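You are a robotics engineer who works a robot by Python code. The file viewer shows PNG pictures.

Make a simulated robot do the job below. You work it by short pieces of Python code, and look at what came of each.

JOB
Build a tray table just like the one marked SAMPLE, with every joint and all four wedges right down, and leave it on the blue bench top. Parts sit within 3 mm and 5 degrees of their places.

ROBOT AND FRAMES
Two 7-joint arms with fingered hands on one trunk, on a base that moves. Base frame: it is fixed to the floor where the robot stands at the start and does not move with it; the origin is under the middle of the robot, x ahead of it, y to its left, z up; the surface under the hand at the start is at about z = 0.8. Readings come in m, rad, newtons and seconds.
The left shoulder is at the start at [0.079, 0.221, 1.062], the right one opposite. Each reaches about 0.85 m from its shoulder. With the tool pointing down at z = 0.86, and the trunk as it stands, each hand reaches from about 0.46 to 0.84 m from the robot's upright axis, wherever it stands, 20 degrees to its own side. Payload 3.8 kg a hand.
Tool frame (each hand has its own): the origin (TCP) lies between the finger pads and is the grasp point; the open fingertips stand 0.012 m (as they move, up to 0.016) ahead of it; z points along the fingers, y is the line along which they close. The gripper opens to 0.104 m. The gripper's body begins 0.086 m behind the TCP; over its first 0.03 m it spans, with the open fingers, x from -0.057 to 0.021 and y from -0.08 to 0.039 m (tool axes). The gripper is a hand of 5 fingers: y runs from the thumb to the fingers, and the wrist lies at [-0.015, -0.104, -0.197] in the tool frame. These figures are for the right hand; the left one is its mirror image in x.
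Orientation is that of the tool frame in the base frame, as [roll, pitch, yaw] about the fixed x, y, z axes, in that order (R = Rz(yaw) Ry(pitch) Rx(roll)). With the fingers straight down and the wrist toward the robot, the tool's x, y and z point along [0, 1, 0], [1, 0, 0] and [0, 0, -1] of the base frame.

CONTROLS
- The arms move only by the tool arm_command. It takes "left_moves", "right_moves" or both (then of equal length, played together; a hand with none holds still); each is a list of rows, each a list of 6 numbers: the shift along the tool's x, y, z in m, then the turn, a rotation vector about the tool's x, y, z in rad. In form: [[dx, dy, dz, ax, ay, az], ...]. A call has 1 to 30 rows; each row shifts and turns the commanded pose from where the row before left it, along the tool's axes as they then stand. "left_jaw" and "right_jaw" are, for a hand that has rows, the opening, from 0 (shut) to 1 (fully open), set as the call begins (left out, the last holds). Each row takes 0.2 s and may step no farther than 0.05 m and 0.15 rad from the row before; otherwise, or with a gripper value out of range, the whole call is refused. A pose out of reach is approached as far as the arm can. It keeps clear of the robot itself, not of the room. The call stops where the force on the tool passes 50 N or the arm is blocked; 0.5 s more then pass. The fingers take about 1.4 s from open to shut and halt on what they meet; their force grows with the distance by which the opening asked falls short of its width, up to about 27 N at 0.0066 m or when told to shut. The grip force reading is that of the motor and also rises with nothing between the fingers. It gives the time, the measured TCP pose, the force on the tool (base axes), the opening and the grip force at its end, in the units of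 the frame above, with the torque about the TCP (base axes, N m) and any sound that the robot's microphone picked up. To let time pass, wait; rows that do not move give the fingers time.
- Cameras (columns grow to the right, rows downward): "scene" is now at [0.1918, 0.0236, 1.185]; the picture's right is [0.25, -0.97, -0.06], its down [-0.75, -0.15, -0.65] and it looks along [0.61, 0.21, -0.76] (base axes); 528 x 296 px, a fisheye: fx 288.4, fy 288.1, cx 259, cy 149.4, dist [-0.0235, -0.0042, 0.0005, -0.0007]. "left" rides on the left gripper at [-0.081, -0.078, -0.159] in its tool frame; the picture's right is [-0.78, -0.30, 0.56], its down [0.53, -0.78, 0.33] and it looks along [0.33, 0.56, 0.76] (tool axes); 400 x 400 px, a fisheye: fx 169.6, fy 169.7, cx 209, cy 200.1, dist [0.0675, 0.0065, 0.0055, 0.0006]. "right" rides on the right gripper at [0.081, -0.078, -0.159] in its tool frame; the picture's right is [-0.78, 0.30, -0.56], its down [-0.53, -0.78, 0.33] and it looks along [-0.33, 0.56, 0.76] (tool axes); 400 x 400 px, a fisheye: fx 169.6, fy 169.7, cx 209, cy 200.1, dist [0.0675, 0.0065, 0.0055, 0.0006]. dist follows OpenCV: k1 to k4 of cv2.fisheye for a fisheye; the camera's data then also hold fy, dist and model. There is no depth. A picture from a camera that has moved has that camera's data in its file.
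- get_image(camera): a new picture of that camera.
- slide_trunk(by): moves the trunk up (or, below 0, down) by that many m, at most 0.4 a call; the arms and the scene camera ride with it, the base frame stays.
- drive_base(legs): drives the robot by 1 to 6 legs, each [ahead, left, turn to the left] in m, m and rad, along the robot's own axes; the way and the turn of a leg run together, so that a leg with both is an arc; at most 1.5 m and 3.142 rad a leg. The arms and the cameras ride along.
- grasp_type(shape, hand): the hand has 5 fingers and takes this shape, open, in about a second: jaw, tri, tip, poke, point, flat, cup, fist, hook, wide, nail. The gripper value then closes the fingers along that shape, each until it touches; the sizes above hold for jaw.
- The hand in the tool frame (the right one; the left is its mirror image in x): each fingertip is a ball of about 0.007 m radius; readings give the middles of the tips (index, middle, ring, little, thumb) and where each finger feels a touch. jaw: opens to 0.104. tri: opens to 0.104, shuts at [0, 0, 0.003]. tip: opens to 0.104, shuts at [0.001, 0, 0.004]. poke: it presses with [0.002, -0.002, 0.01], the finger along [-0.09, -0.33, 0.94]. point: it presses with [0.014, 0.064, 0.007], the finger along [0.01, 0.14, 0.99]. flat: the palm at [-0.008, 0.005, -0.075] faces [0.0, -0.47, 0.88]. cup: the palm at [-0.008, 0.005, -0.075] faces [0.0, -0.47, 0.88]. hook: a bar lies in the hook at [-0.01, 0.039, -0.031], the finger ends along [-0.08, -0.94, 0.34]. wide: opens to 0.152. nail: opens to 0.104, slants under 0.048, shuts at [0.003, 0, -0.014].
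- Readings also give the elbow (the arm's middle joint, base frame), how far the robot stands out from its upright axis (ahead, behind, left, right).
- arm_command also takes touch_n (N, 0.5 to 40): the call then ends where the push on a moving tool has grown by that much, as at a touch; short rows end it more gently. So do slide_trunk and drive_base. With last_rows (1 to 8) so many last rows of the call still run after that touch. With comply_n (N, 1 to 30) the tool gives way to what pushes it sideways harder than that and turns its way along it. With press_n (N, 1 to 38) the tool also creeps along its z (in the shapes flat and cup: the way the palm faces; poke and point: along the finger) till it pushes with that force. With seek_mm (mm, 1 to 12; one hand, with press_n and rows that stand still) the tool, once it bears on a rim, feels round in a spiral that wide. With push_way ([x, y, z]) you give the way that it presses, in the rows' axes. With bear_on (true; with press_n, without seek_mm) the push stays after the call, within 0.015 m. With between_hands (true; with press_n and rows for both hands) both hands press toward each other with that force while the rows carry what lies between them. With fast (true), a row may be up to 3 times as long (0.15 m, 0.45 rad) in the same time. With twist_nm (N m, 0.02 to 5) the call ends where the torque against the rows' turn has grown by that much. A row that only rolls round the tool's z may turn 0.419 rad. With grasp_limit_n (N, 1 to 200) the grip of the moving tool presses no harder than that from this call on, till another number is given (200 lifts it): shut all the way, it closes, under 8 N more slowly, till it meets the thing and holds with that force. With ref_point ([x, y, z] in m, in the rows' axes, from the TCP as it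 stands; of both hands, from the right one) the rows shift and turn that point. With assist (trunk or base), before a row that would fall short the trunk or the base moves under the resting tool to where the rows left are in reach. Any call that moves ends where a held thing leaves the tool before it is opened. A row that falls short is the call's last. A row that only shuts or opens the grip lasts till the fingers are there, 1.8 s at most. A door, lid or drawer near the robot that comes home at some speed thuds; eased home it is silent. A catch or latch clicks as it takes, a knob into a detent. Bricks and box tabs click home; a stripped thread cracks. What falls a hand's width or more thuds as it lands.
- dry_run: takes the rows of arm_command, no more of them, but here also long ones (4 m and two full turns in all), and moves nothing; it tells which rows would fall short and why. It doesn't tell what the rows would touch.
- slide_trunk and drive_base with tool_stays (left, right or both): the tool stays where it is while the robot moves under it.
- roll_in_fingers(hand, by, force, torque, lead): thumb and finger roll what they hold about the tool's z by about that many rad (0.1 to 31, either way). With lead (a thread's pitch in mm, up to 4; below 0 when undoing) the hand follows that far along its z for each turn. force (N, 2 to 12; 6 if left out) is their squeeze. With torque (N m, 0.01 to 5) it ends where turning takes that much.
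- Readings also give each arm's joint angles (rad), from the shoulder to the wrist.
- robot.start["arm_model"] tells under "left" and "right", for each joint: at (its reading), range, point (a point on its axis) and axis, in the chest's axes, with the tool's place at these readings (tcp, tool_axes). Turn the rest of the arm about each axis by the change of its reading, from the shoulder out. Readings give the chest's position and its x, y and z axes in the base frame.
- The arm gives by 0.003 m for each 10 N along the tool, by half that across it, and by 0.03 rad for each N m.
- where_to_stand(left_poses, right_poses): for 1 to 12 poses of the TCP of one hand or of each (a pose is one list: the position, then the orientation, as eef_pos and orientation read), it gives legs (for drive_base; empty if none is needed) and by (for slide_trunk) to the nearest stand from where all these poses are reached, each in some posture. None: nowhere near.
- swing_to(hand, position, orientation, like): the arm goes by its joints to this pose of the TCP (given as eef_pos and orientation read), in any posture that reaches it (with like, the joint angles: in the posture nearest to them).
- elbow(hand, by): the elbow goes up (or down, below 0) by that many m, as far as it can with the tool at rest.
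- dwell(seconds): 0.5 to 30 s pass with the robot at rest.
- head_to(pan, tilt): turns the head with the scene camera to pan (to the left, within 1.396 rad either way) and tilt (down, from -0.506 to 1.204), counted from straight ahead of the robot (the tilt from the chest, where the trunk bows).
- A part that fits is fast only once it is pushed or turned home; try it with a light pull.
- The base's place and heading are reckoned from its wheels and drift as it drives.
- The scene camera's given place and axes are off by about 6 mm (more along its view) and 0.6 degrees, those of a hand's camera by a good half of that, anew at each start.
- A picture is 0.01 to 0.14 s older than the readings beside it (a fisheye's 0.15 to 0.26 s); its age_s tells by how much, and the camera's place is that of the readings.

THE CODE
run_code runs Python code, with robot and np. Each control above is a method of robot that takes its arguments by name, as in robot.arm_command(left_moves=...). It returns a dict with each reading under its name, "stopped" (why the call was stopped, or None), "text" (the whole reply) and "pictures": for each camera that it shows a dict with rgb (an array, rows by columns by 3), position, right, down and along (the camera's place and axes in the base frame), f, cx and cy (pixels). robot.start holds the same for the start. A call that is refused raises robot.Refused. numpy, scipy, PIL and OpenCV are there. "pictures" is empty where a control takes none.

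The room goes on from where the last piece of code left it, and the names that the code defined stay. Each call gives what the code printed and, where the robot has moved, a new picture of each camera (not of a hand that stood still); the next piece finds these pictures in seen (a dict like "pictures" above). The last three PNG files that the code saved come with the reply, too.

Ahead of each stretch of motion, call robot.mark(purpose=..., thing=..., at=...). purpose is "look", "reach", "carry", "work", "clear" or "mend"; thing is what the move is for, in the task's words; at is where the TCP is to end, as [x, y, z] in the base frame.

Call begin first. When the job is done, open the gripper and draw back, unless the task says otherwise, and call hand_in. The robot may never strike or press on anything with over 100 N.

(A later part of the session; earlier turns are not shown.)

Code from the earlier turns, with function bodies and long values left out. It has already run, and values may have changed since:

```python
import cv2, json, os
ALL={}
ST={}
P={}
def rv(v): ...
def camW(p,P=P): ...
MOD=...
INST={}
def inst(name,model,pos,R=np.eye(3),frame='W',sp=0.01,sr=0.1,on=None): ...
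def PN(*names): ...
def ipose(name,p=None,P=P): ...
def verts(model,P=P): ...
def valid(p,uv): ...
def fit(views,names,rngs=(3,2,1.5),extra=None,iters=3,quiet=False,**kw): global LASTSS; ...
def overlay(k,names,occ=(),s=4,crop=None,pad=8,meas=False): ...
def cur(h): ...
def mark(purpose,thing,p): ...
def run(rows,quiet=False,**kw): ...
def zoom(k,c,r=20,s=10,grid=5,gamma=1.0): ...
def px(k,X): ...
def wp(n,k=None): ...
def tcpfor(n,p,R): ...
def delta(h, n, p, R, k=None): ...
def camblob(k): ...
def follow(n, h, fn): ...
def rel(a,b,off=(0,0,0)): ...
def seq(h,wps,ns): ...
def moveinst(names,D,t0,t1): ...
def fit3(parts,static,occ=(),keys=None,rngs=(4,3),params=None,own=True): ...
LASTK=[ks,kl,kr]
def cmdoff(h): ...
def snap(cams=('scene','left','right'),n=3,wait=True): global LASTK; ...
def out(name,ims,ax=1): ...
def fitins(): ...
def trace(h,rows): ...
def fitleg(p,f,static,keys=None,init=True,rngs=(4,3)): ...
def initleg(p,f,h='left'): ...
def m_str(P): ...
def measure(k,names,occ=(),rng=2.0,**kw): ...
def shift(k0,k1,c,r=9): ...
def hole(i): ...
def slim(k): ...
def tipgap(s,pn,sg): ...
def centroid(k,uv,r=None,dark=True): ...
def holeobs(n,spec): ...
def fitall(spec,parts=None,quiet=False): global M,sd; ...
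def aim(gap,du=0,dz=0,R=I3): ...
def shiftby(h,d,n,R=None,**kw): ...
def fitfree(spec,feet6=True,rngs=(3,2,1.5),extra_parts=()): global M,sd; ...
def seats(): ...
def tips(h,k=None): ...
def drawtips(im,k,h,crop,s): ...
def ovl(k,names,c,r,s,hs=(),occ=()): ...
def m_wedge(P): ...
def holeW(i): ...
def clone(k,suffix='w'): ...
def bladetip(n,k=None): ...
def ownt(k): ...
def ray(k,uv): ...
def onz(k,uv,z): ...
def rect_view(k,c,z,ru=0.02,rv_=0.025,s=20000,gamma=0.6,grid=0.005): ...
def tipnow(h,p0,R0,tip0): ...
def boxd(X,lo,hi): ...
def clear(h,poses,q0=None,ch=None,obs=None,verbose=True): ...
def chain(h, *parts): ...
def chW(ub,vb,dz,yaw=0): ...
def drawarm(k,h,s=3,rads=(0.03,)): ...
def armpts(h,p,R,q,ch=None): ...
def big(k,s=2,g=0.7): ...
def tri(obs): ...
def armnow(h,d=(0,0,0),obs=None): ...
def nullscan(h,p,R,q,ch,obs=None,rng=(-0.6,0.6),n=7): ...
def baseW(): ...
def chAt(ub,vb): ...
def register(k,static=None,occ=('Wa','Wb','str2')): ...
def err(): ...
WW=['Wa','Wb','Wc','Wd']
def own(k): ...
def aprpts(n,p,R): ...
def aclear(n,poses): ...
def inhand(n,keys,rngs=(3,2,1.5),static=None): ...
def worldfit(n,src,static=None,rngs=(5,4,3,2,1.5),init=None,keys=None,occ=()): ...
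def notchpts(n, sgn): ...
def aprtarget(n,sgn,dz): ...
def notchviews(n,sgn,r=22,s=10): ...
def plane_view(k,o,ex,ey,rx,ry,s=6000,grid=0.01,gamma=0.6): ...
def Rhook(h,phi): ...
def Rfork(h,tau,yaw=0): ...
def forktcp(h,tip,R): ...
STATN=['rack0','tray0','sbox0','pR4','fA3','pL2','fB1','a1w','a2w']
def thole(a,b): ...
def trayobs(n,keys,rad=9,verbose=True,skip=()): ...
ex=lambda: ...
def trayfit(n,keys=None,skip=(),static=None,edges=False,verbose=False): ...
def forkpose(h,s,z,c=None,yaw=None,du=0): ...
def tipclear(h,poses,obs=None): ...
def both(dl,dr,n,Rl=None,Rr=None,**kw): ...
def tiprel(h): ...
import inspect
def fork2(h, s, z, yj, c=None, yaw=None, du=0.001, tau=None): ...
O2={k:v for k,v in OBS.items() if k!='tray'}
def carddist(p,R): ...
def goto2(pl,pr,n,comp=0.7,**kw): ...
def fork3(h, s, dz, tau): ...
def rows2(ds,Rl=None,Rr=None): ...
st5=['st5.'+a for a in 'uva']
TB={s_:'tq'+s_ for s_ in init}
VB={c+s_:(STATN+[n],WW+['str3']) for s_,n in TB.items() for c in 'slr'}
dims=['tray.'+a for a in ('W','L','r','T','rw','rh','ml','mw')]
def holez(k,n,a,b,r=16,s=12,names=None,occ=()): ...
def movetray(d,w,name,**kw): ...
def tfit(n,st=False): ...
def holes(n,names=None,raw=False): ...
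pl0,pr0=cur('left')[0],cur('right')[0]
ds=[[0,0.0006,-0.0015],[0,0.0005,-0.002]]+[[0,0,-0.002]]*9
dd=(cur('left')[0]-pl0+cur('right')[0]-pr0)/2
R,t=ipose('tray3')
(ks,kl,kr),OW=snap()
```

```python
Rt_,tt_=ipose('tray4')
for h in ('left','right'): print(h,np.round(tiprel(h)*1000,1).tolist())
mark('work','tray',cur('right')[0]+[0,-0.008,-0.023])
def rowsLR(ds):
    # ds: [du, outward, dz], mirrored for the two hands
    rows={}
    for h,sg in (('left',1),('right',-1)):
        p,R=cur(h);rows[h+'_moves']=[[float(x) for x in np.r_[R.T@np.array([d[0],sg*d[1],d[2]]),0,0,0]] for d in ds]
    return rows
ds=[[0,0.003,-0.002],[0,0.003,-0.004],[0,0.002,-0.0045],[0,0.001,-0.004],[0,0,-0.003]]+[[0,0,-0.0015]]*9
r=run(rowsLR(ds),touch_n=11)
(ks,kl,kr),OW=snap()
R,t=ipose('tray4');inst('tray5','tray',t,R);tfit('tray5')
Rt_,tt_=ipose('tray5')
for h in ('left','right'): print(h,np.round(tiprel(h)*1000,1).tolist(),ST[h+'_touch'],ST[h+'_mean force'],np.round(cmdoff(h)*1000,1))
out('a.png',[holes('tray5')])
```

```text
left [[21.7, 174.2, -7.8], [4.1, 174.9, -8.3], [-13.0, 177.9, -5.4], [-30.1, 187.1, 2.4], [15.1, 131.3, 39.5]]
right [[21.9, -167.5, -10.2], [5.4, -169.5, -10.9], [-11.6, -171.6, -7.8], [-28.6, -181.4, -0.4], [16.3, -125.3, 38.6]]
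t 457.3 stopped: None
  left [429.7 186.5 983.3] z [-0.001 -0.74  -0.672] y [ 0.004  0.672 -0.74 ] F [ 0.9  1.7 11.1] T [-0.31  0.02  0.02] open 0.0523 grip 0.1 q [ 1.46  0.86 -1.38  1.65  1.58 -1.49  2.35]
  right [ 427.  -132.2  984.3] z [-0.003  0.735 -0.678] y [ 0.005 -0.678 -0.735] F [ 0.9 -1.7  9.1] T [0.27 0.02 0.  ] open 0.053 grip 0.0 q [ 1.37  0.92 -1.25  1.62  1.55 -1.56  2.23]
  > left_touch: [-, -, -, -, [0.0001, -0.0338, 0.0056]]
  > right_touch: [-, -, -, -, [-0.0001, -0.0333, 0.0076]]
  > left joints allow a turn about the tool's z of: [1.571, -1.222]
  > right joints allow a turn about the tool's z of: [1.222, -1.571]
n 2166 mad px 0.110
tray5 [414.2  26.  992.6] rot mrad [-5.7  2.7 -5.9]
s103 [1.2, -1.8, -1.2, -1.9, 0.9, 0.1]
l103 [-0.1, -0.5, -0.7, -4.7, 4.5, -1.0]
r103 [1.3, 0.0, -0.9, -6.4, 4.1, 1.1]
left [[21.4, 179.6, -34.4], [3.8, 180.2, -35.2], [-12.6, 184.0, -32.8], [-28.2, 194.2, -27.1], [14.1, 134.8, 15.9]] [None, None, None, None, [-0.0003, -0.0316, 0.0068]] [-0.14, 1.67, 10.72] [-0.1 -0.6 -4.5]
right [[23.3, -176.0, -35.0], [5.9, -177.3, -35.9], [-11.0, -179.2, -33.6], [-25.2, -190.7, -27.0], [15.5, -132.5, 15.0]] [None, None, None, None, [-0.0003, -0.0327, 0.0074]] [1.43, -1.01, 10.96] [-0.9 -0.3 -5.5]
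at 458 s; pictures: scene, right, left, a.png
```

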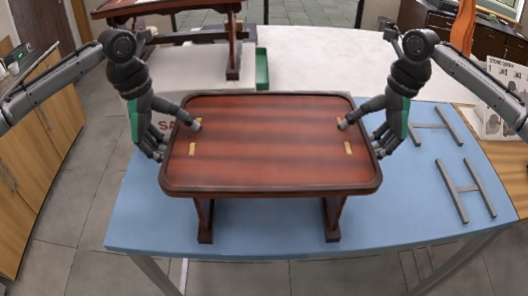

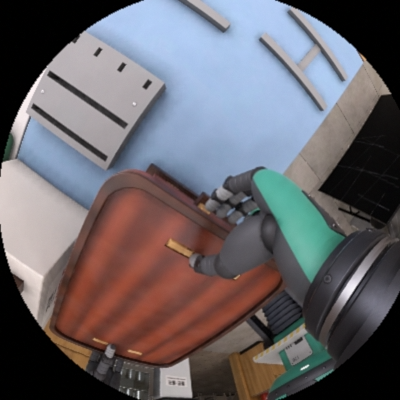

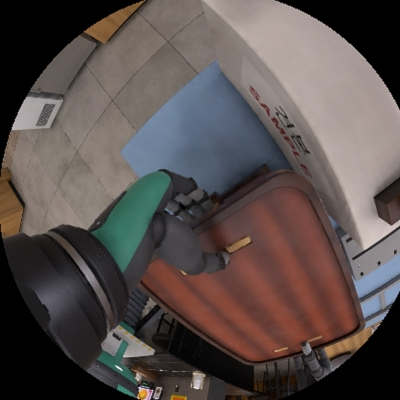

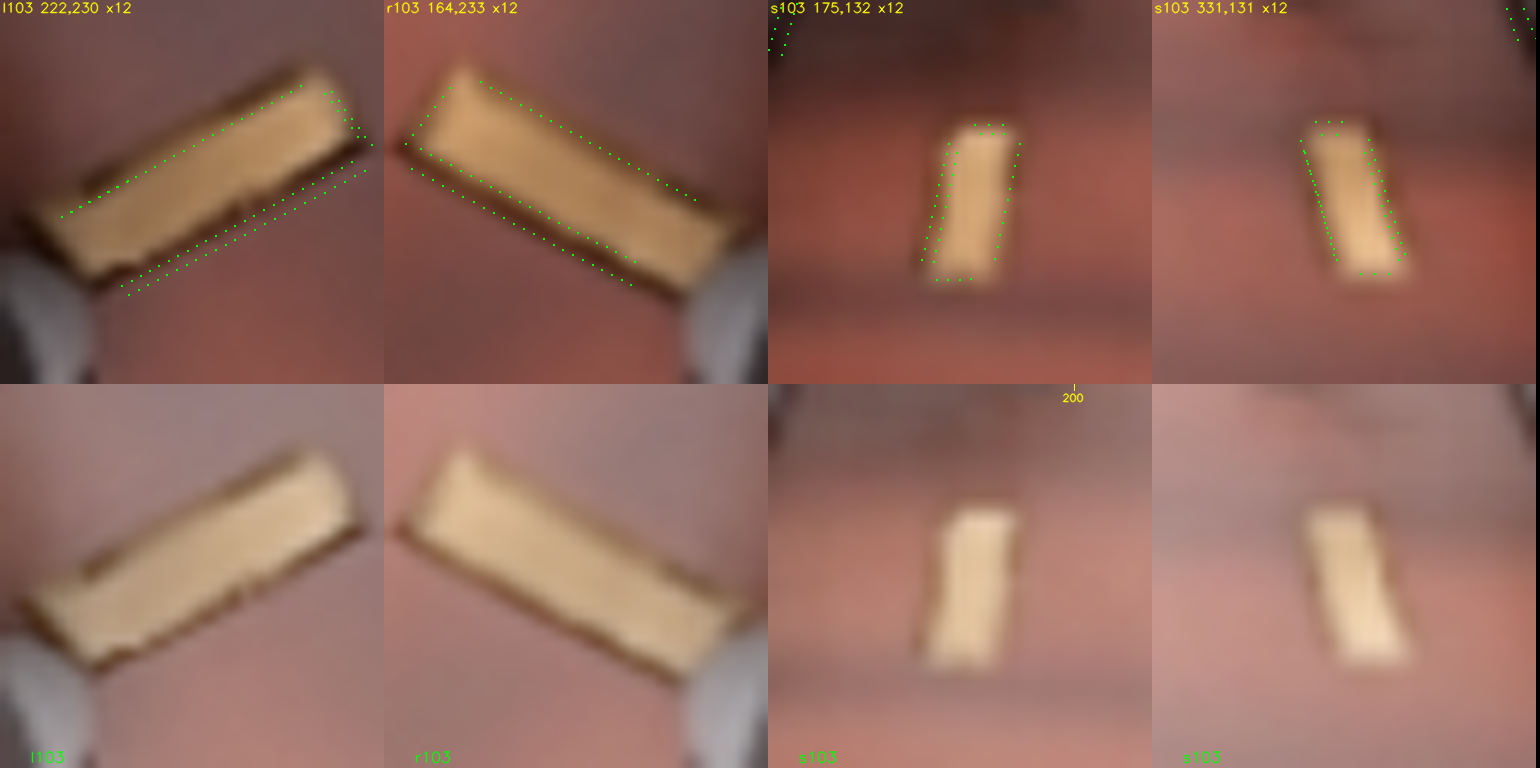

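```python
ds=[[0,0.002,0.004],[0,0.005,0.004],[0,0.009,0.003],[0,0.014,0.003],[-0.004,0.021,0.006],[-0.010,0.027,0.012],[-0.016,0.028,0.016],[-0.018,0.022,0.015],[-0.013,0.012,0.009],[-0.006,0.005,0.004]]
tot=np.sum(ds,0);rows=rowsLR(ds)
print(tot,robot.dry_run(**rows)['text'][:200])
for h,sg in (('left',1),('right',-1)):
    p,R=cur(h);clear(h,[(p+np.sum(ds[:i],0)*[1,sg,1],R) for i in (4,7,10)],obs=O2)
```

```text
[-0.067  0.145  0.076] every row is in reach
left fingertips at the last pose, as now bent (base frame): [[0.192, 0.459, 1.031], [0.176, 0.452, 1.031], [0.16, 0.449, 1.033], [0.142, 0.453, 1.04], [0.204, 0.415, 1.081]]
righ
[0.429 0.217 0.997] clr 0.046 cam-samp e 0.0000 marg 0.57 [ 1.63  0.93 -1.56  1.64  1.7  -1.44  2.28] elb [0.15 0.49 1.21]
[0.399 0.293 1.031] clr 0.076 cam-samp e 0.0000 marg 0.51 [ 1.75  1.16 -1.62  1.73  1.78 -1.5   2.15] elb [0.09 0.53 1.23]
[0.362 0.332 1.059] clr 0.114 cam-samp e 0.0000 marg 0.42 [ 1.83  1.32 -1.62  1.83  1.81 -1.58  2.11] elb [0.05 0.55 1.23]
[ 0.43  -0.162  0.999] clr 0.087 knuck-aN e 0.0000 marg 0.53 [ 1.59  0.99 -1.51  1.6   1.69 -1.48  2.16] elb [ 0.13 -0.4   1.21]
[ 0.4   -0.238  1.033] clr 0.161 knuck-aN e 0.0000 marg 0.47 [ 1.74  1.19 -1.61  1.65  1.78 -1.54  2.02] elb [ 0.08 -0.43  1.23]
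[ 0.363 -0.277  1.061] clr 0.209 knuck-aN e 0.0000 marg 0.39 [ 1.83  1.34 -1.62  1.74  1.8  -1.62  1.97] elb [ 0.03 -0.45  1.23]
at 458 s; pictures: scene
```

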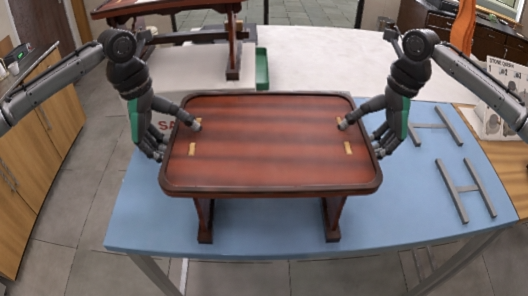

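```python
mark('clear','tray',cur('right')[0]+tot*[1,-1,1])
r=run(rows,left_jaw=1.0,right_jaw=1.0)
(ks,kl,kr),OW=snap()
R,t=ipose('tray5');inst('tray6','tray',t,R);tfit('tray6')
ALLN=STATN+['tray6']+WW+['str3']
out('a.png',[big(ks,3,0.75)])
out('b.png',[big(kl,2),big(kr,2)])
out('c.png',[ovl(kl,ALLN,px(kl,np.array([0.415,0.16,0.91])),(65,65),6),ovl(kr,ALLN,px(kr,np.array([0.415,-0.11,0.91])),(65,65),6)])
```

```text
t 460.4 stopped: None
  left [ 362.2  331.1 1058.1] z [-0.004 -0.732 -0.682] y [-0.     0.682 -0.732] F [ 0.  -0.2 -0.3] T [ 0.02 -0.01 -0.01] open 0.0976 grip 0.1 q [ 1.49  1.3  -1.24  1.85  1.74 -1.67  2.14]
  right [ 363.  -277.5 1056.5] z [-0.007  0.727 -0.686] y [ 0.001 -0.686 -0.727] F [ 0.5 -0.2 -0.3] T [-0.02 -0.01 -0.01] open 0.097 grip 0.1 q [ 1.39  1.32 -1.11  1.75  1.7  -1.72  1.99]
  > left joints allow a turn about the tool's z of: [2.094, -1.571]
  > right joints allow a turn about the tool's z of: [1.396, -2.094]
n 2099 mad px 0.101
tray6 [413.5  26.  993.5] rot mrad [ 2.1  4.4 -1.5]
s104 [0.8, -4.3, -1.1, 1.7, 0.7, 1.1]
l104 [0.4, -0.6, -0.5, -10.6, 1.0, -3.9]
r104 [1.5, -1.7, 0.6, -1.4, 4.0, 5.3]
at 463 s; pictures: scene, right, left, a.png, b.png, c.png
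```

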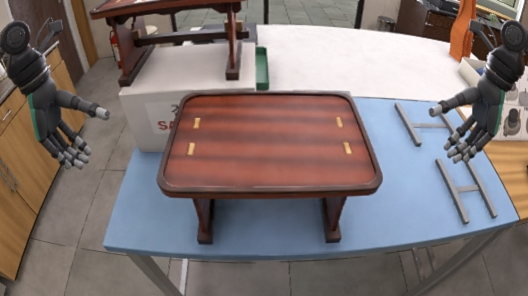

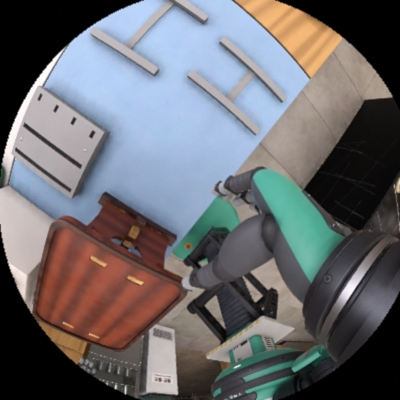

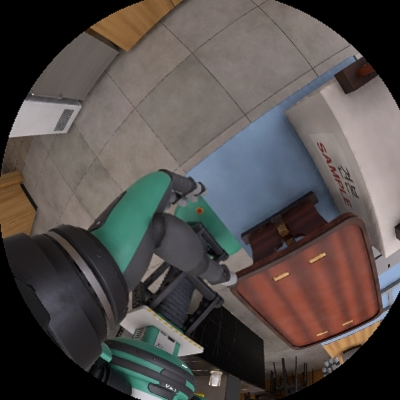

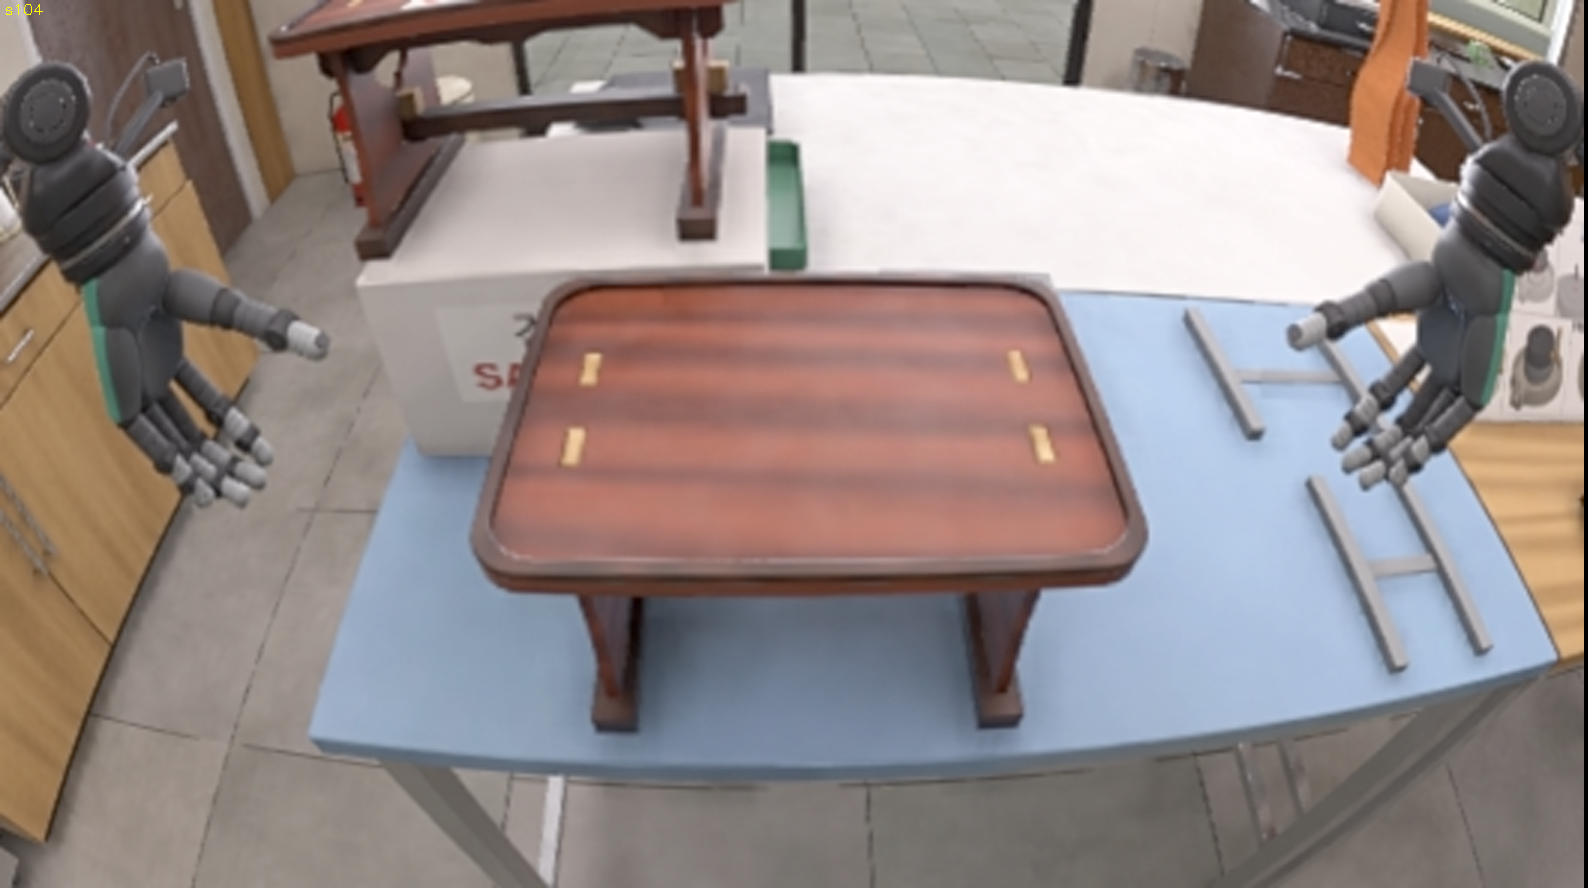

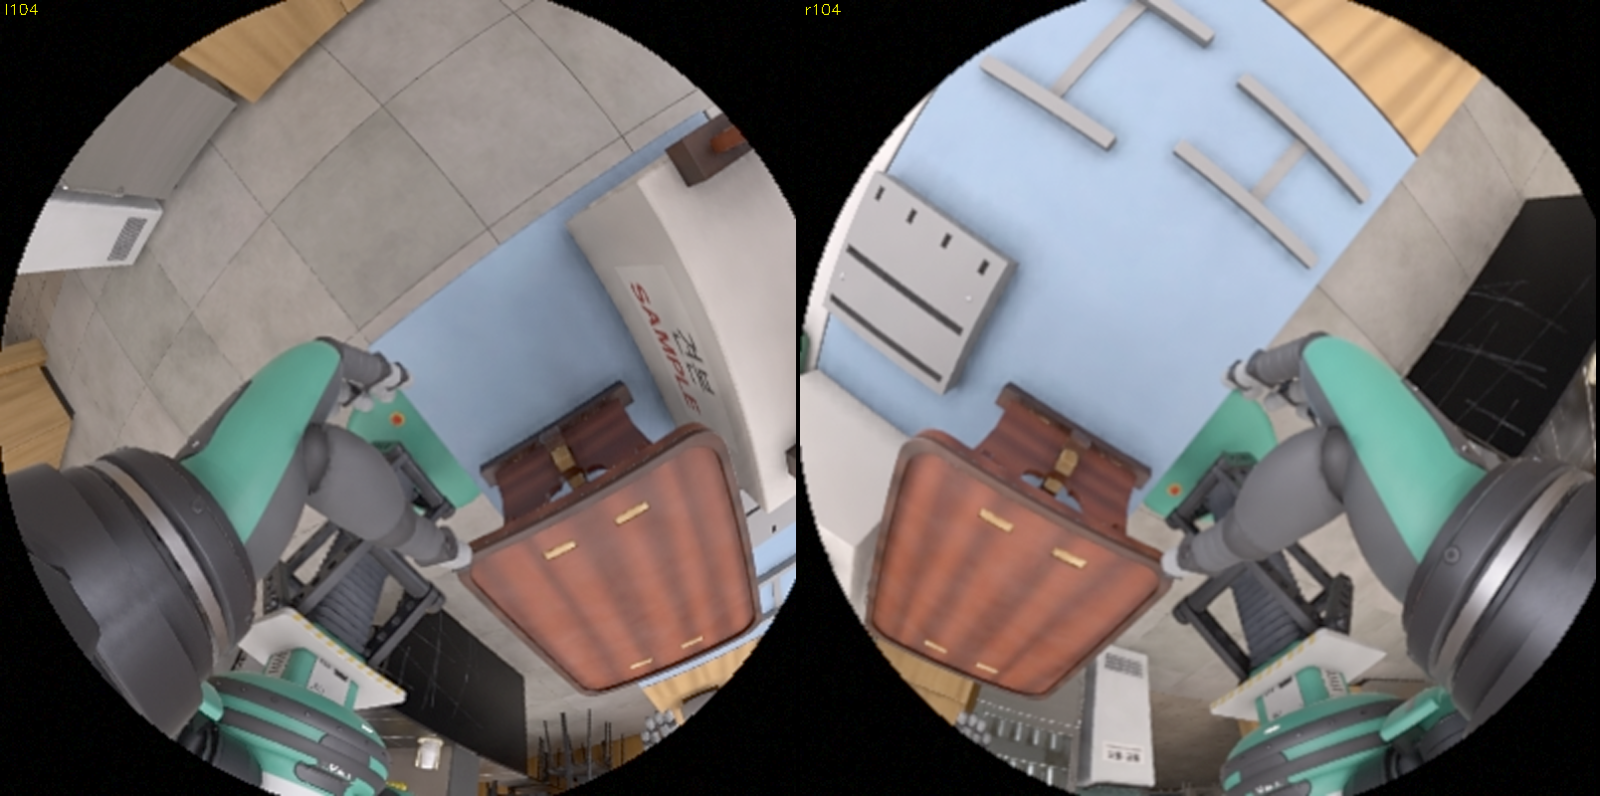

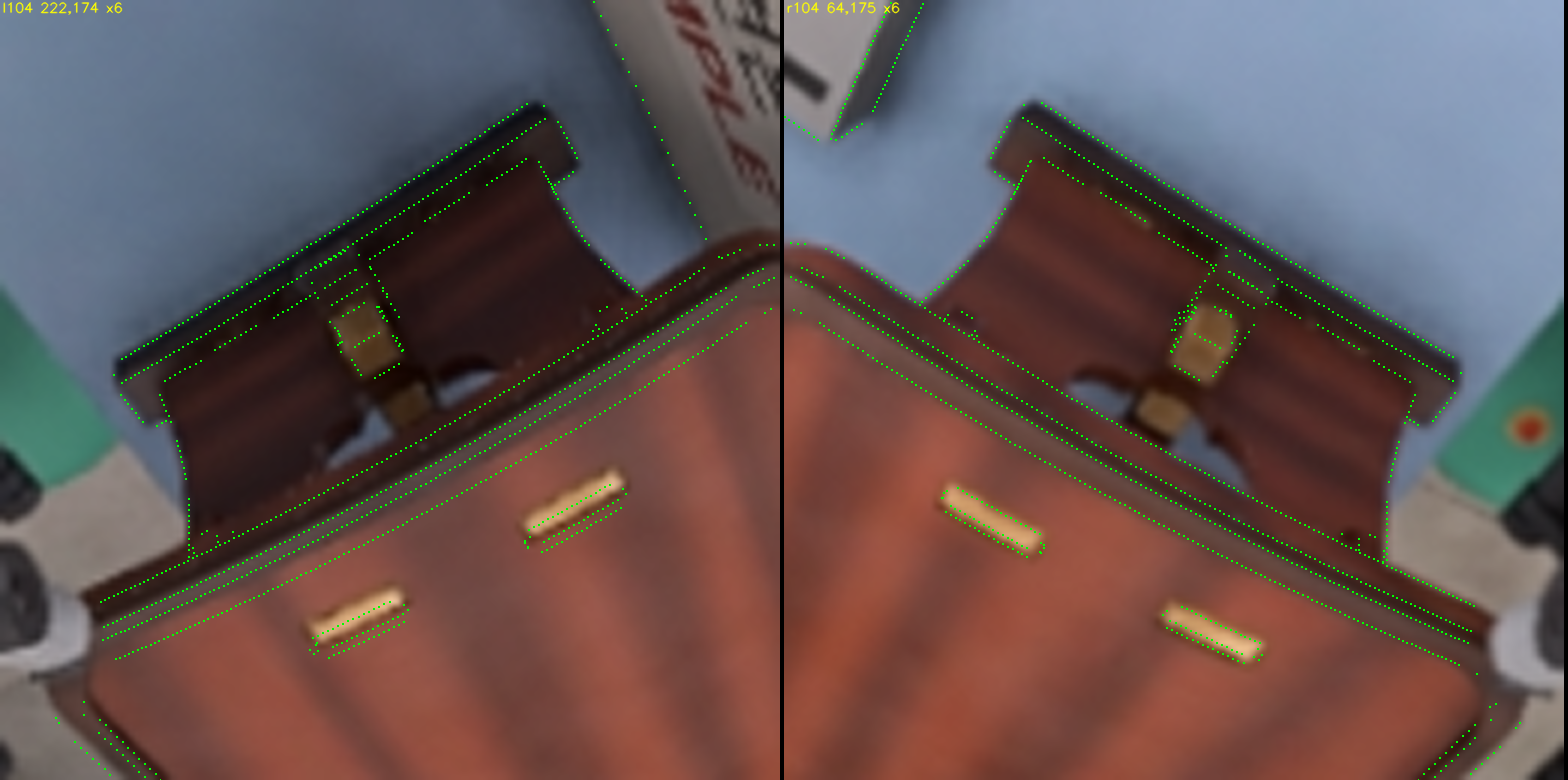

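```python
inst('tray7','tray',[0.4143,0.0257,0.9910],rv([0,0,-0.004]))
V_={k:(STATN+WW+['str3'],['tray7']) for k in LASTK};oo=[x for k in LASTK for x in PN('o_'+k)]
for x in oo: P[x]=0.
fit(V_,oo,rngs=(3,2,1.5))
ALLN=STATN+['tray7']+WW+['str3']
out('a.png',[ovl(kl,ALLN,px(kl,np.array([0.415,0.16,0.94])),(55,55),7),ovl(kr,ALLN,px(kr,np.array([0.415,-0.11,0.94])),(55,55),7)])
V_={k:(ALLN,[]) for k in LASTK};sd=fit(V_,PN('tray7')+oo,rngs=(1.5,1.5));wp('tray7');print([round(float(sd[x])*1000,1) for x in PN('tray7')])
# tenon ends (bright patches) against the tray's top
R,t=ipose('tray7')
for a in (1,-1):
    for b in (1,-1):
        ob={}
        for k in LASTK:
            q=px(k,R@thole(a,b)()+t);im=ALL[k]['rgb'][...,1].astype(float);x,y=np.round(q).astype(int);r_=9
            w=im[y-r_:y+r_+1,x-r_:x+r_+1];w=np.clip(w-(np.median(w)+0.35*(w.max()-np.median(w))),0,None)
            n_,lab=cv2.connectedComponents((w>0).astype(np.uint8));w=w*(lab==lab[r_,r_]) if lab[r_,r_] else w
            yy,xx=np.mgrid[y-r_:y+r_+1,x-r_:x+r_+1];ob[k]=np.array([(w*xx).sum(),(w*yy).sum()])/w.sum()
        print(a,b,np.round(tri(ob)*1000,1))
for n in WW:
    R0_,t0_=ipose(n);inst(n+'f',INST[n]['model'],t0_,R0_)
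    o_=[m for m in ALLN if m!=n];k=kl if t0_[1]>0 else kr
    try:
        sd=fit({k:([n+'f'],o_)},[n+'f.z'],rngs=(1.5,),quiet=True);print(n,'dz mm',round(float(ipose(n+'f')[1][2]-t0_[2])*1000,1),'sd',round(float(sd[n+'f.z'])*1000,1))
    except Exception as e: print(n,'hidden')
out('b.png',[zoom(kl,px(kl,np.array([0.415,0.165,0.9])),26,14,grid=100,gamma=0.5),zoom(kr,px(kr,np.array([0.415,-0.112,0.9])),26,14,grid=100,gamma=0.5)])
out('c.png',[overlay(ks,ALLN,(),s=5,crop=(110,10,410,260))])
```

```text
n 1221 mad px 0.108
n 2294 mad px 0.095
tray7 [413.8  27.  992.2] rot mrad [-2.5  2.3 -3.1]
[0.1, 0.1, 0.1, 0.8, 1.0, 0.8]
1 1 [ 450.4  161.  1002.5]
1 -1 [ 448.9 -108.3 1003.5]
-1 1 [ 381.   160.3 1003. ]
-1 -1 [ 376.2 -108.  1003.7]
Wa dz mm 0.4 sd 0.6
Wb hidden
Wc dz mm -0.9 sd 0.6
Wd hidden
at 463 s; pictures: a.png, b.png, c.png
```

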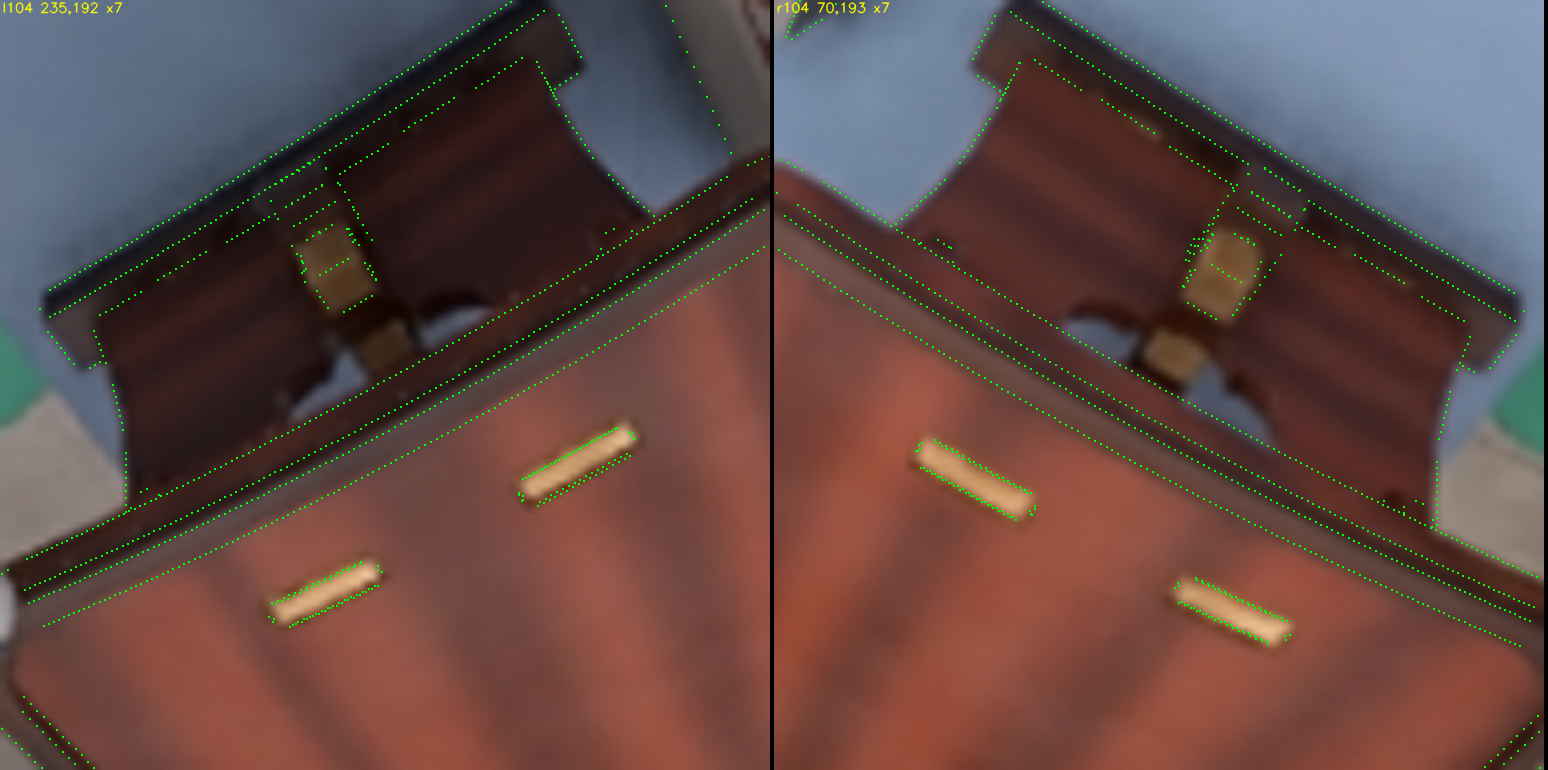

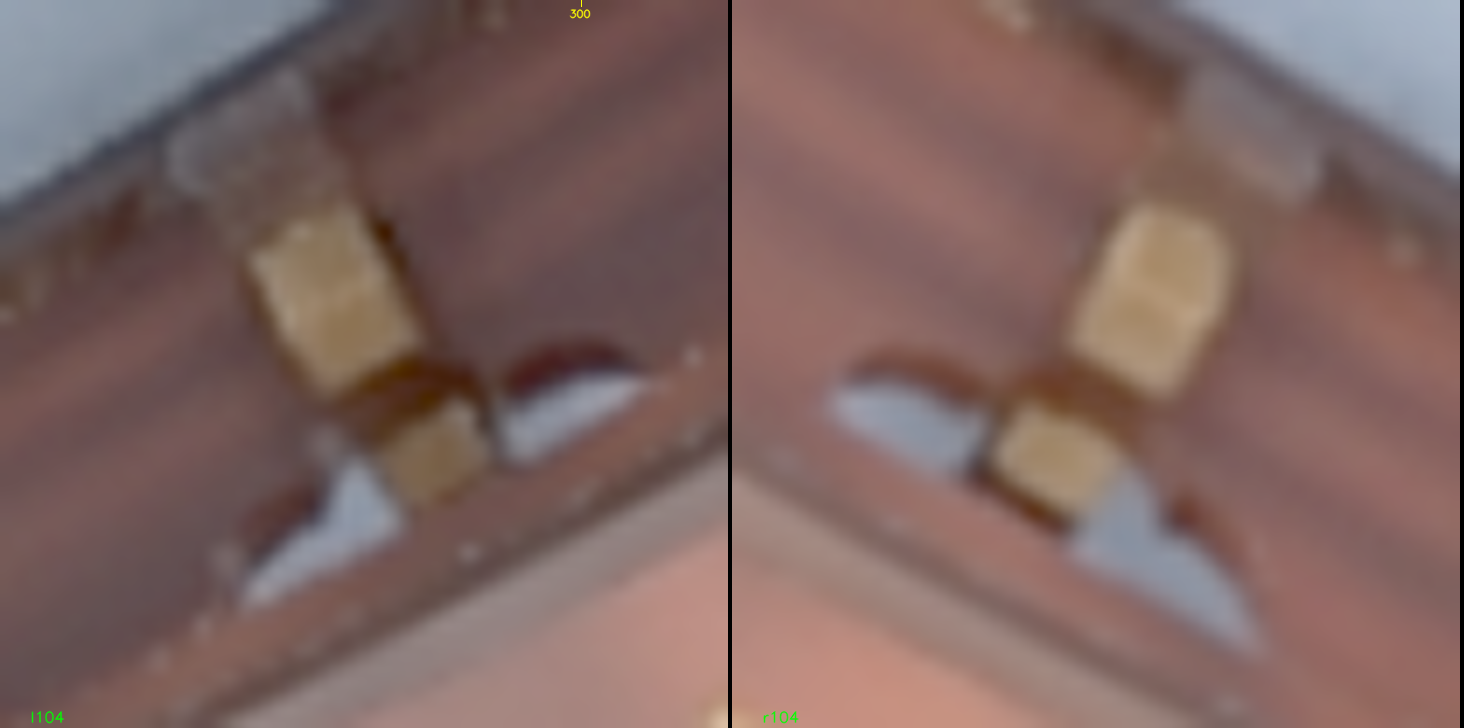

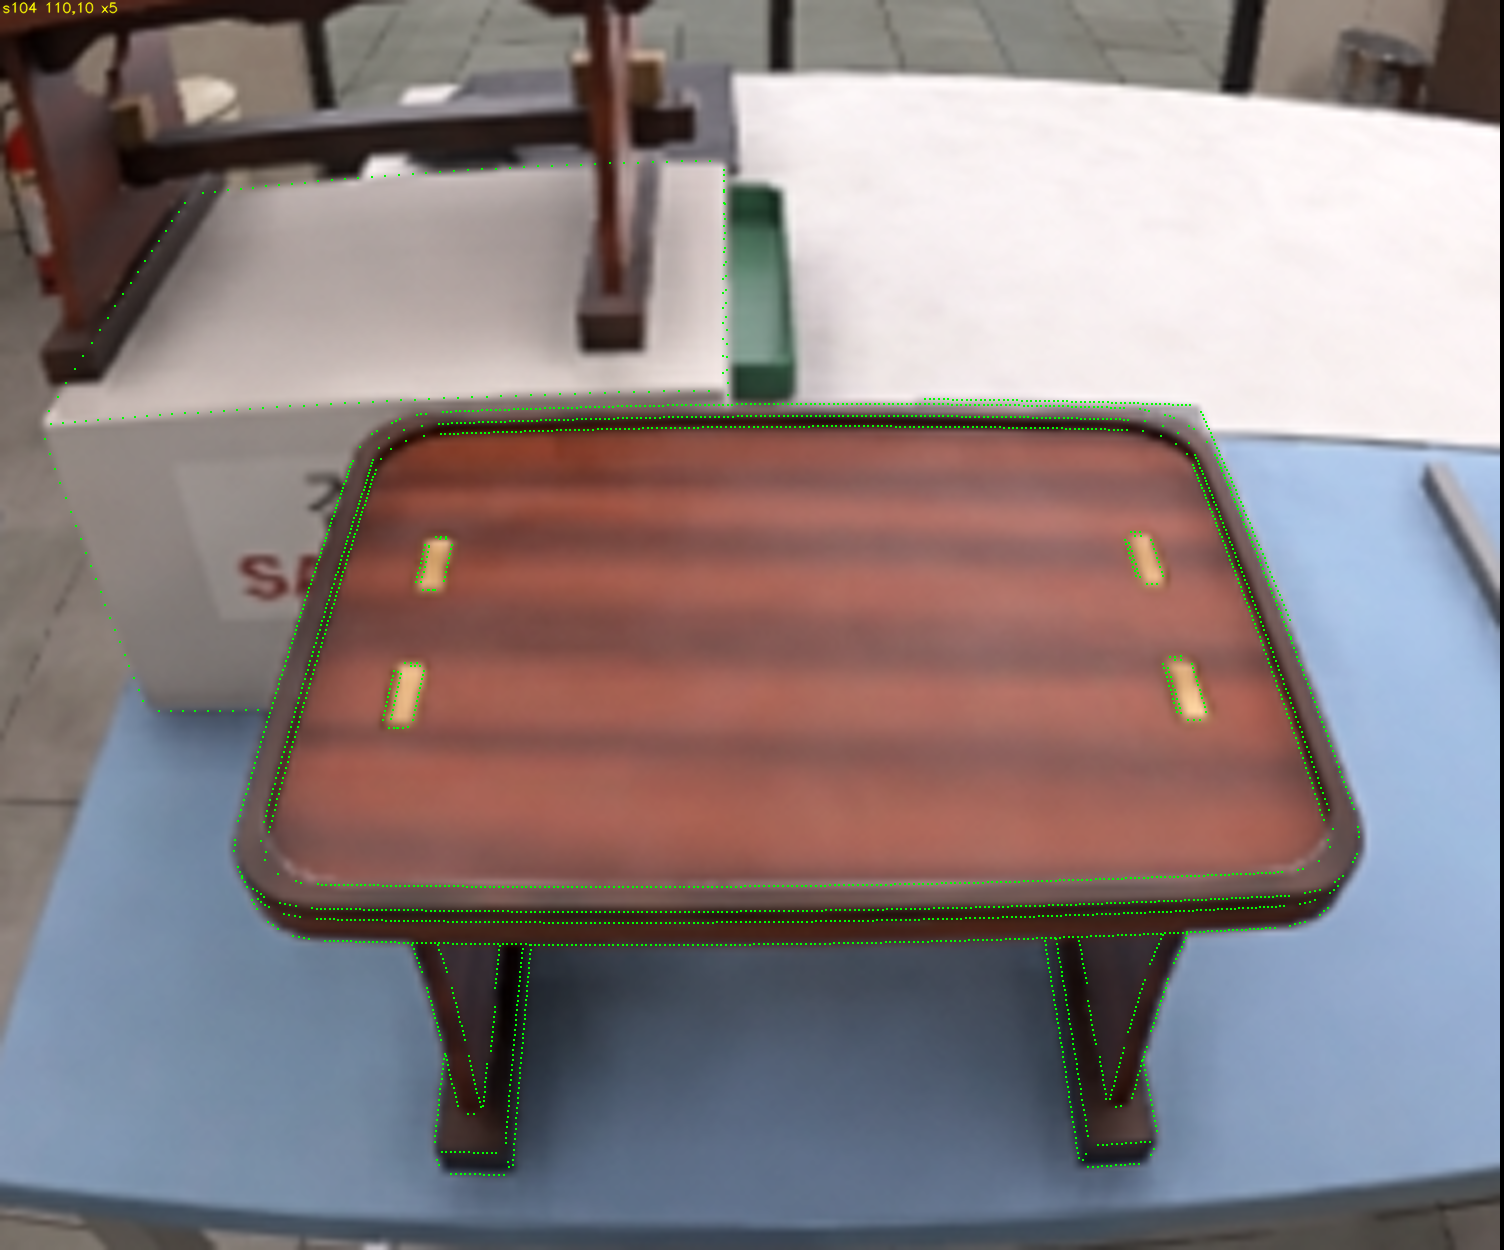

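```python
def wtop(k,ns,c,zt=None):
    r_,s_=20,18;im=zoom(k,c,r_,s_,grid=1000,gamma=0.5);x0,y0=int(round(c[0]))-r_,int(round(c[1]))-r_
    for n in ns:
        R,t=ipose(n);V=verts(INST[n]['model'])@R.T+t;zt_=V[:,2].max();T=V[V[:,2]>zt_-0.0015].copy()
        for z,col in ((0.9030,(0,255,0)),(0.9070,(255,0,0))):
            T[:,2]=z;q=np.array([px(k,X) for X in T]);hull=cv2.convexHull(((q-[x0,y0]+0.5)*s_).astype(np.int32))
            cv2.polylines(im,[hull],True,col,1)
    return im
out('a.png',[wtop(kl,['Wb','Wc'],px(kl,np.array([0.415,0.162,0.9]))),wtop(kr,['Wa','Wd'],px(kr,np.array([0.415,-0.11,0.9])))])
for n in WW: wp(n)
```

```text
Wa [ 414.5 -123.2  881. ] rot mrad [0. 0. 0.]
Wb [413.2 146.9 883. ] rot mrad [0. 0. 0.]
Wc [416.1 173.8 880.3] rot mrad [0. 0. 0.]
Wd [413.9 -96.5 880.4] rot mrad [0. 0. 0.]
at 463 s; pictures: a.png
```

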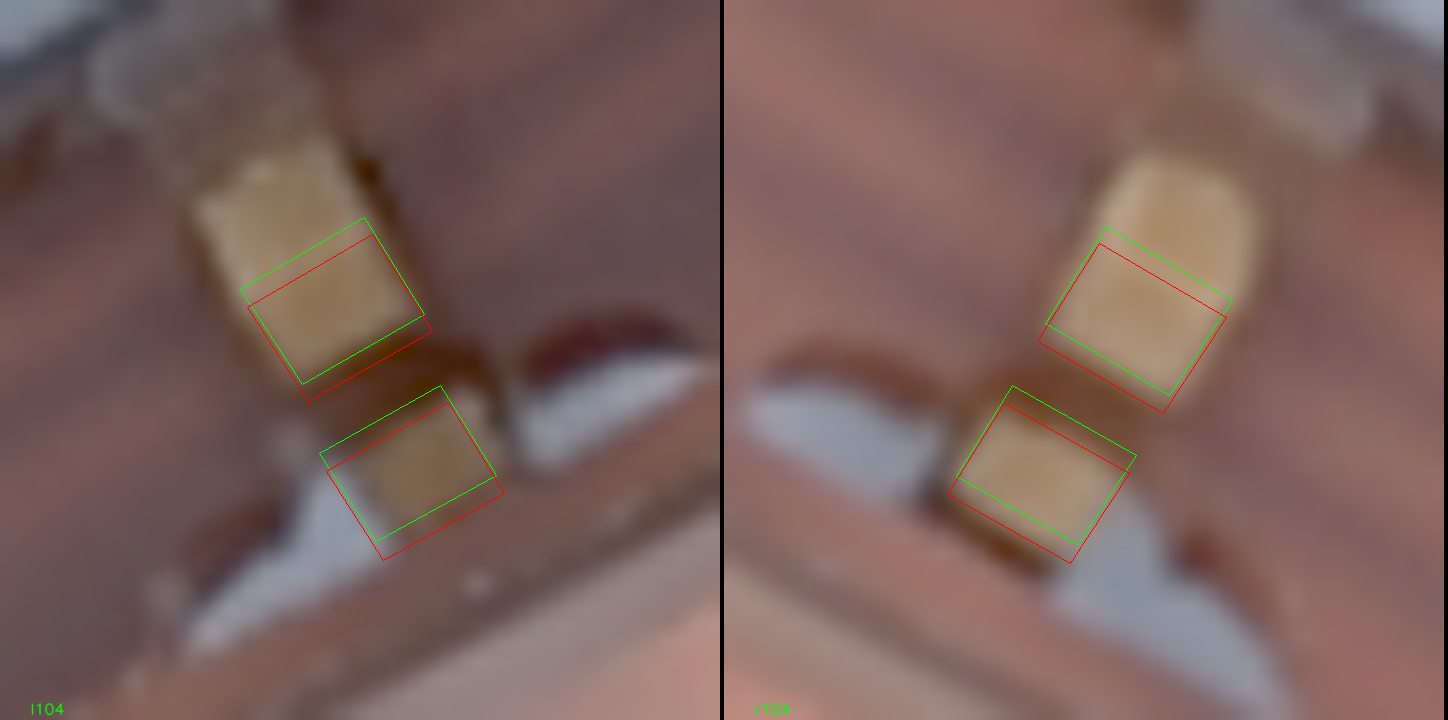

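```python
c_=np.array([0.415,0.148,0.895]);L_=[]
for k,p in ALL.items():
    if not(k[0] in 'slr' and k[1:].isdigit() and 62<=int(k[1:])<=99): continue
    try:
        q=px(k,c_);Rc,tc=camW(p)
        if valid(p,q[None])[0] and ((c_-tc)@Rc)[2]>0: L_.append((k,round(float(np.linalg.norm(c_-tc)),2),round(float(np.degrees(np.arcsin((tc-c_)[2]/np.linalg.norm(c_-tc)))))))
    except Exception as e: pass
print(L_)
sel=sorted(L_,key=lambda x:x[1]/np.cos(np.radians(x[2]))/(288 if x[0][0]=='s' else 170))[:12];print(sel)
ims=[zoom(k,px(k,c_+[0,0.01,-0.005]),24,8,grid=1000,gamma=0.55) for k,_,_ in sel]
out('a.png',[np.hstack(ims[i:i+4]) for i in (0,4,8)],ax=0)
```

```text
[('s63', 0.64, 44), ('s64', 0.64, 44), ('l64', 0.24, 68), ('s65', 0.64, 44), ('l65', 0.2, 66), ('s66', 0.63, 44), ('s67', 0.64, 44), ('s68', 0.67, 42), ('l68', 0.43, 56), ('s69', 0.67, 42), ('s70', 0.67, 42), ('s71', 0.67, 42), ('s72', 0.67, 42), ('s73', 0.67, 42), ('l73', 0.37, 61), ('s74', 0.67, 43), ('l74', 0.37, 61), ('s75', 0.67, 43), ('l75', 0.37, 61), ('s76', 0.67, 43), ('l76', 0.37, 61), ('s77', 0.67, 42), ('l77', 0.37, 61), ('r77', 0.32, 46), ('s78', 0.67, 42), ('l78', 0.37, 61), ('r78', 0.3, 42), ('s79', 0.67, 42), ('l79', 0.37, 61), ('r79', 0.29, 39), ('l80', 0.37, 61), ('s81', 0.67, 42), ('l81', 0.37, 61), ('s82', 0.67, 42), ('l82', 0.37, 61), ('s83', 0.67, 42), ('l83', 0.37, 61), ('s84', 0.67, 42), ('l84', 0.37, 61), ('s85', 0.67, 42), ('l85', 0.37, 61), ('r85', 0.23, 10), ('s86', 0.67, 42), ('l86', 0.37, 61), ('r86', 0.23, -1), ('s87', 0.67, 42), ('l87', 0.37, 61), ('r87', 0.27, -1), ('s88', 0.85, 32), ('l88', 0.57, 41), ('s89', 0.85, 32), ('l89', 0.57, 41), ('s90', 0.85, 32), ('l90', 0.57, 41), ('s91', 0.85, 32), ('l91', 0.57, 41), ('s92', 0.85, 32), ('l92', 0.57, 41), ('s93', 0.85, 32), ('s99', 0.85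, 32), ('l99', 0.6, 35)]
[('r86', 0.23, -1), ('r85', 0.23, 10), ('r87', 0.27, -1), ('r79', 0.29, 39), ('r78', 0.3, 42), ('r77', 0.32, 46), ('l65', 0.2, 66), ('s66', 0.63, 44), ('s63', 0.64, 44), ('s64', 0.64, 44), ('s65', 0.64, 44), ('s67', 0.64, 44)]
at 463 s; pictures: a.png
```

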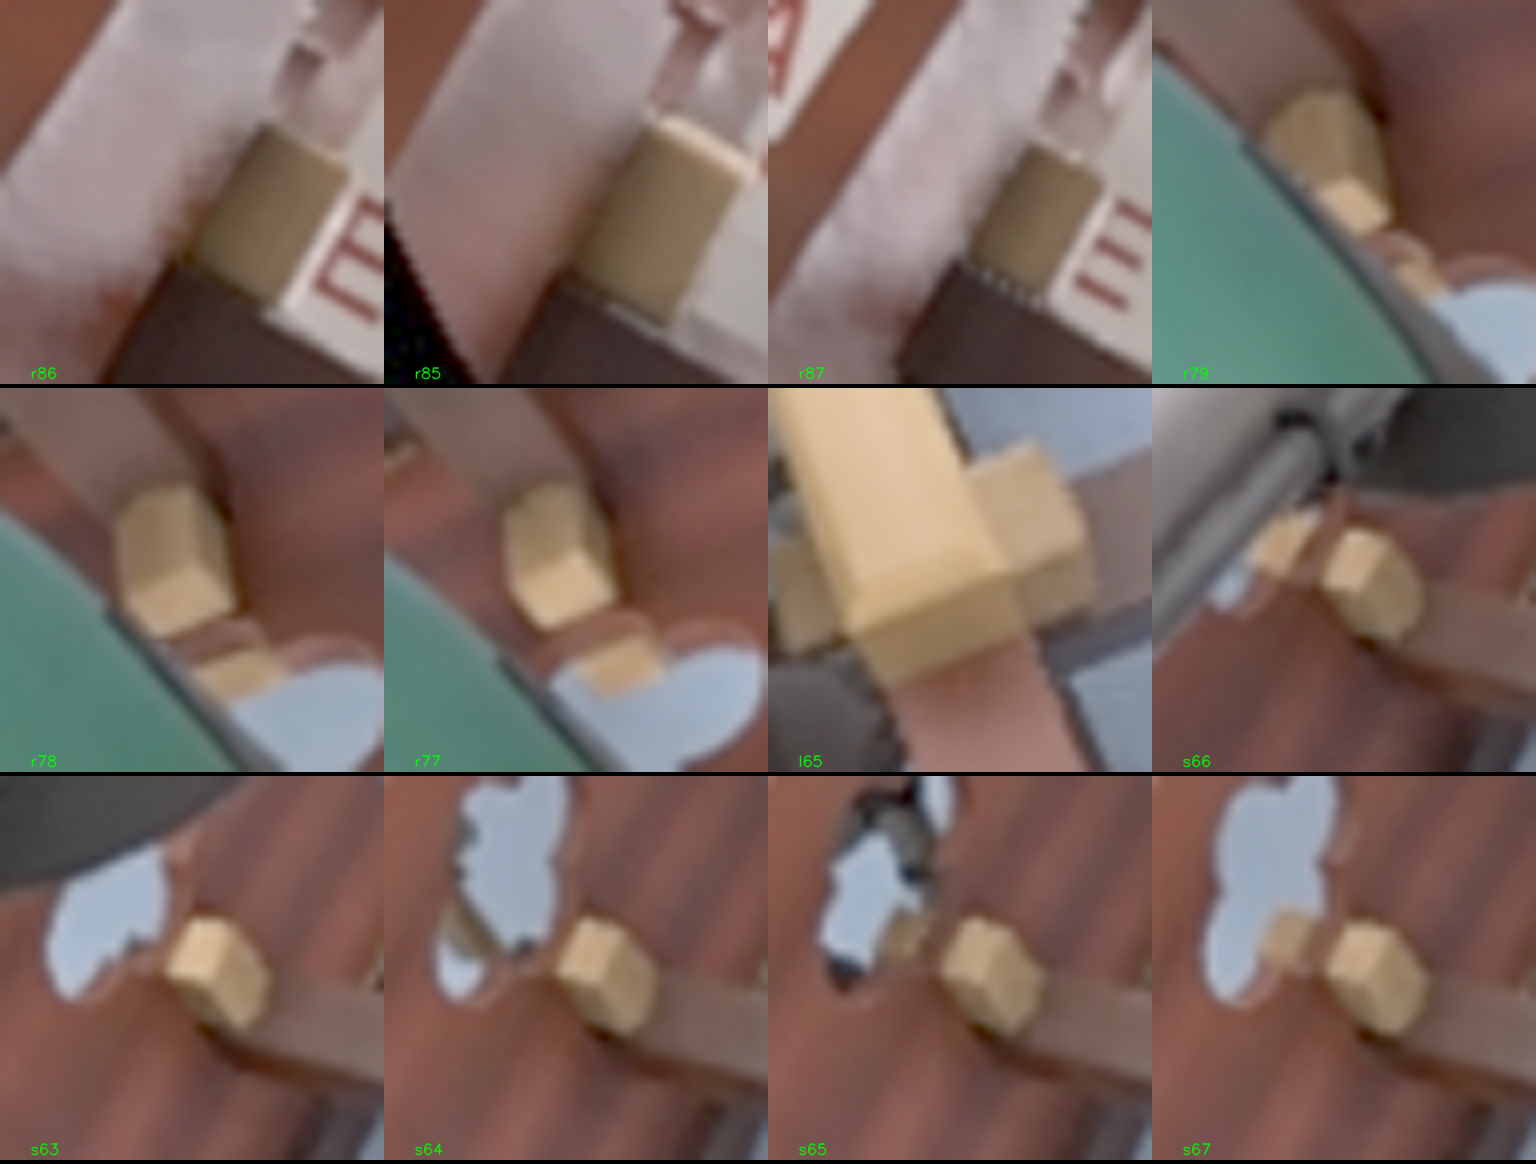

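```python
for n,keys in (('Wb',['r85','r86','r87','r77','r78','s87']),('Wd',['s87','s86','l87','s88','l88','l99'])):
    R0_,t0_=ipose(n);inst(n+'g',INST[n]['model'],t0_,R0_)
    o_=[m for m in STATN+WW+['str3'] if m!=n and m not in('a1w','a2w')]
    sd=fit({k:([n+'g'],o_) for k in keys},[n+'g.x',n+'g.y',n+'g.z'],rngs=(3,2,1.5));wp(n+'g')
out('a.png',[ovl(k,['Wbg','str3'],px(k,c_),24,10,occ=['pL2']) for k in ('r85','r86','r87')])
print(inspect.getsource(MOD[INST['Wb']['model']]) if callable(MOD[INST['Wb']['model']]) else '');print({k:round(float(v)*1000,1) for k,v in P.items() if k.startswith('wedge')})
```

```text
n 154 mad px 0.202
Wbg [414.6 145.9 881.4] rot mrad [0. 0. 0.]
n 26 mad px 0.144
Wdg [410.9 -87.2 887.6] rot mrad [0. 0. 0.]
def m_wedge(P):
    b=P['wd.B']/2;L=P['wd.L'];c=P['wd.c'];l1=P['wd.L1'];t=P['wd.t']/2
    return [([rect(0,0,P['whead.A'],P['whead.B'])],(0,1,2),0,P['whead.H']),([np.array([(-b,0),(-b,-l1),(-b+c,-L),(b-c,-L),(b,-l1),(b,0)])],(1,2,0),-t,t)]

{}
at 463 s; pictures: a.png
```

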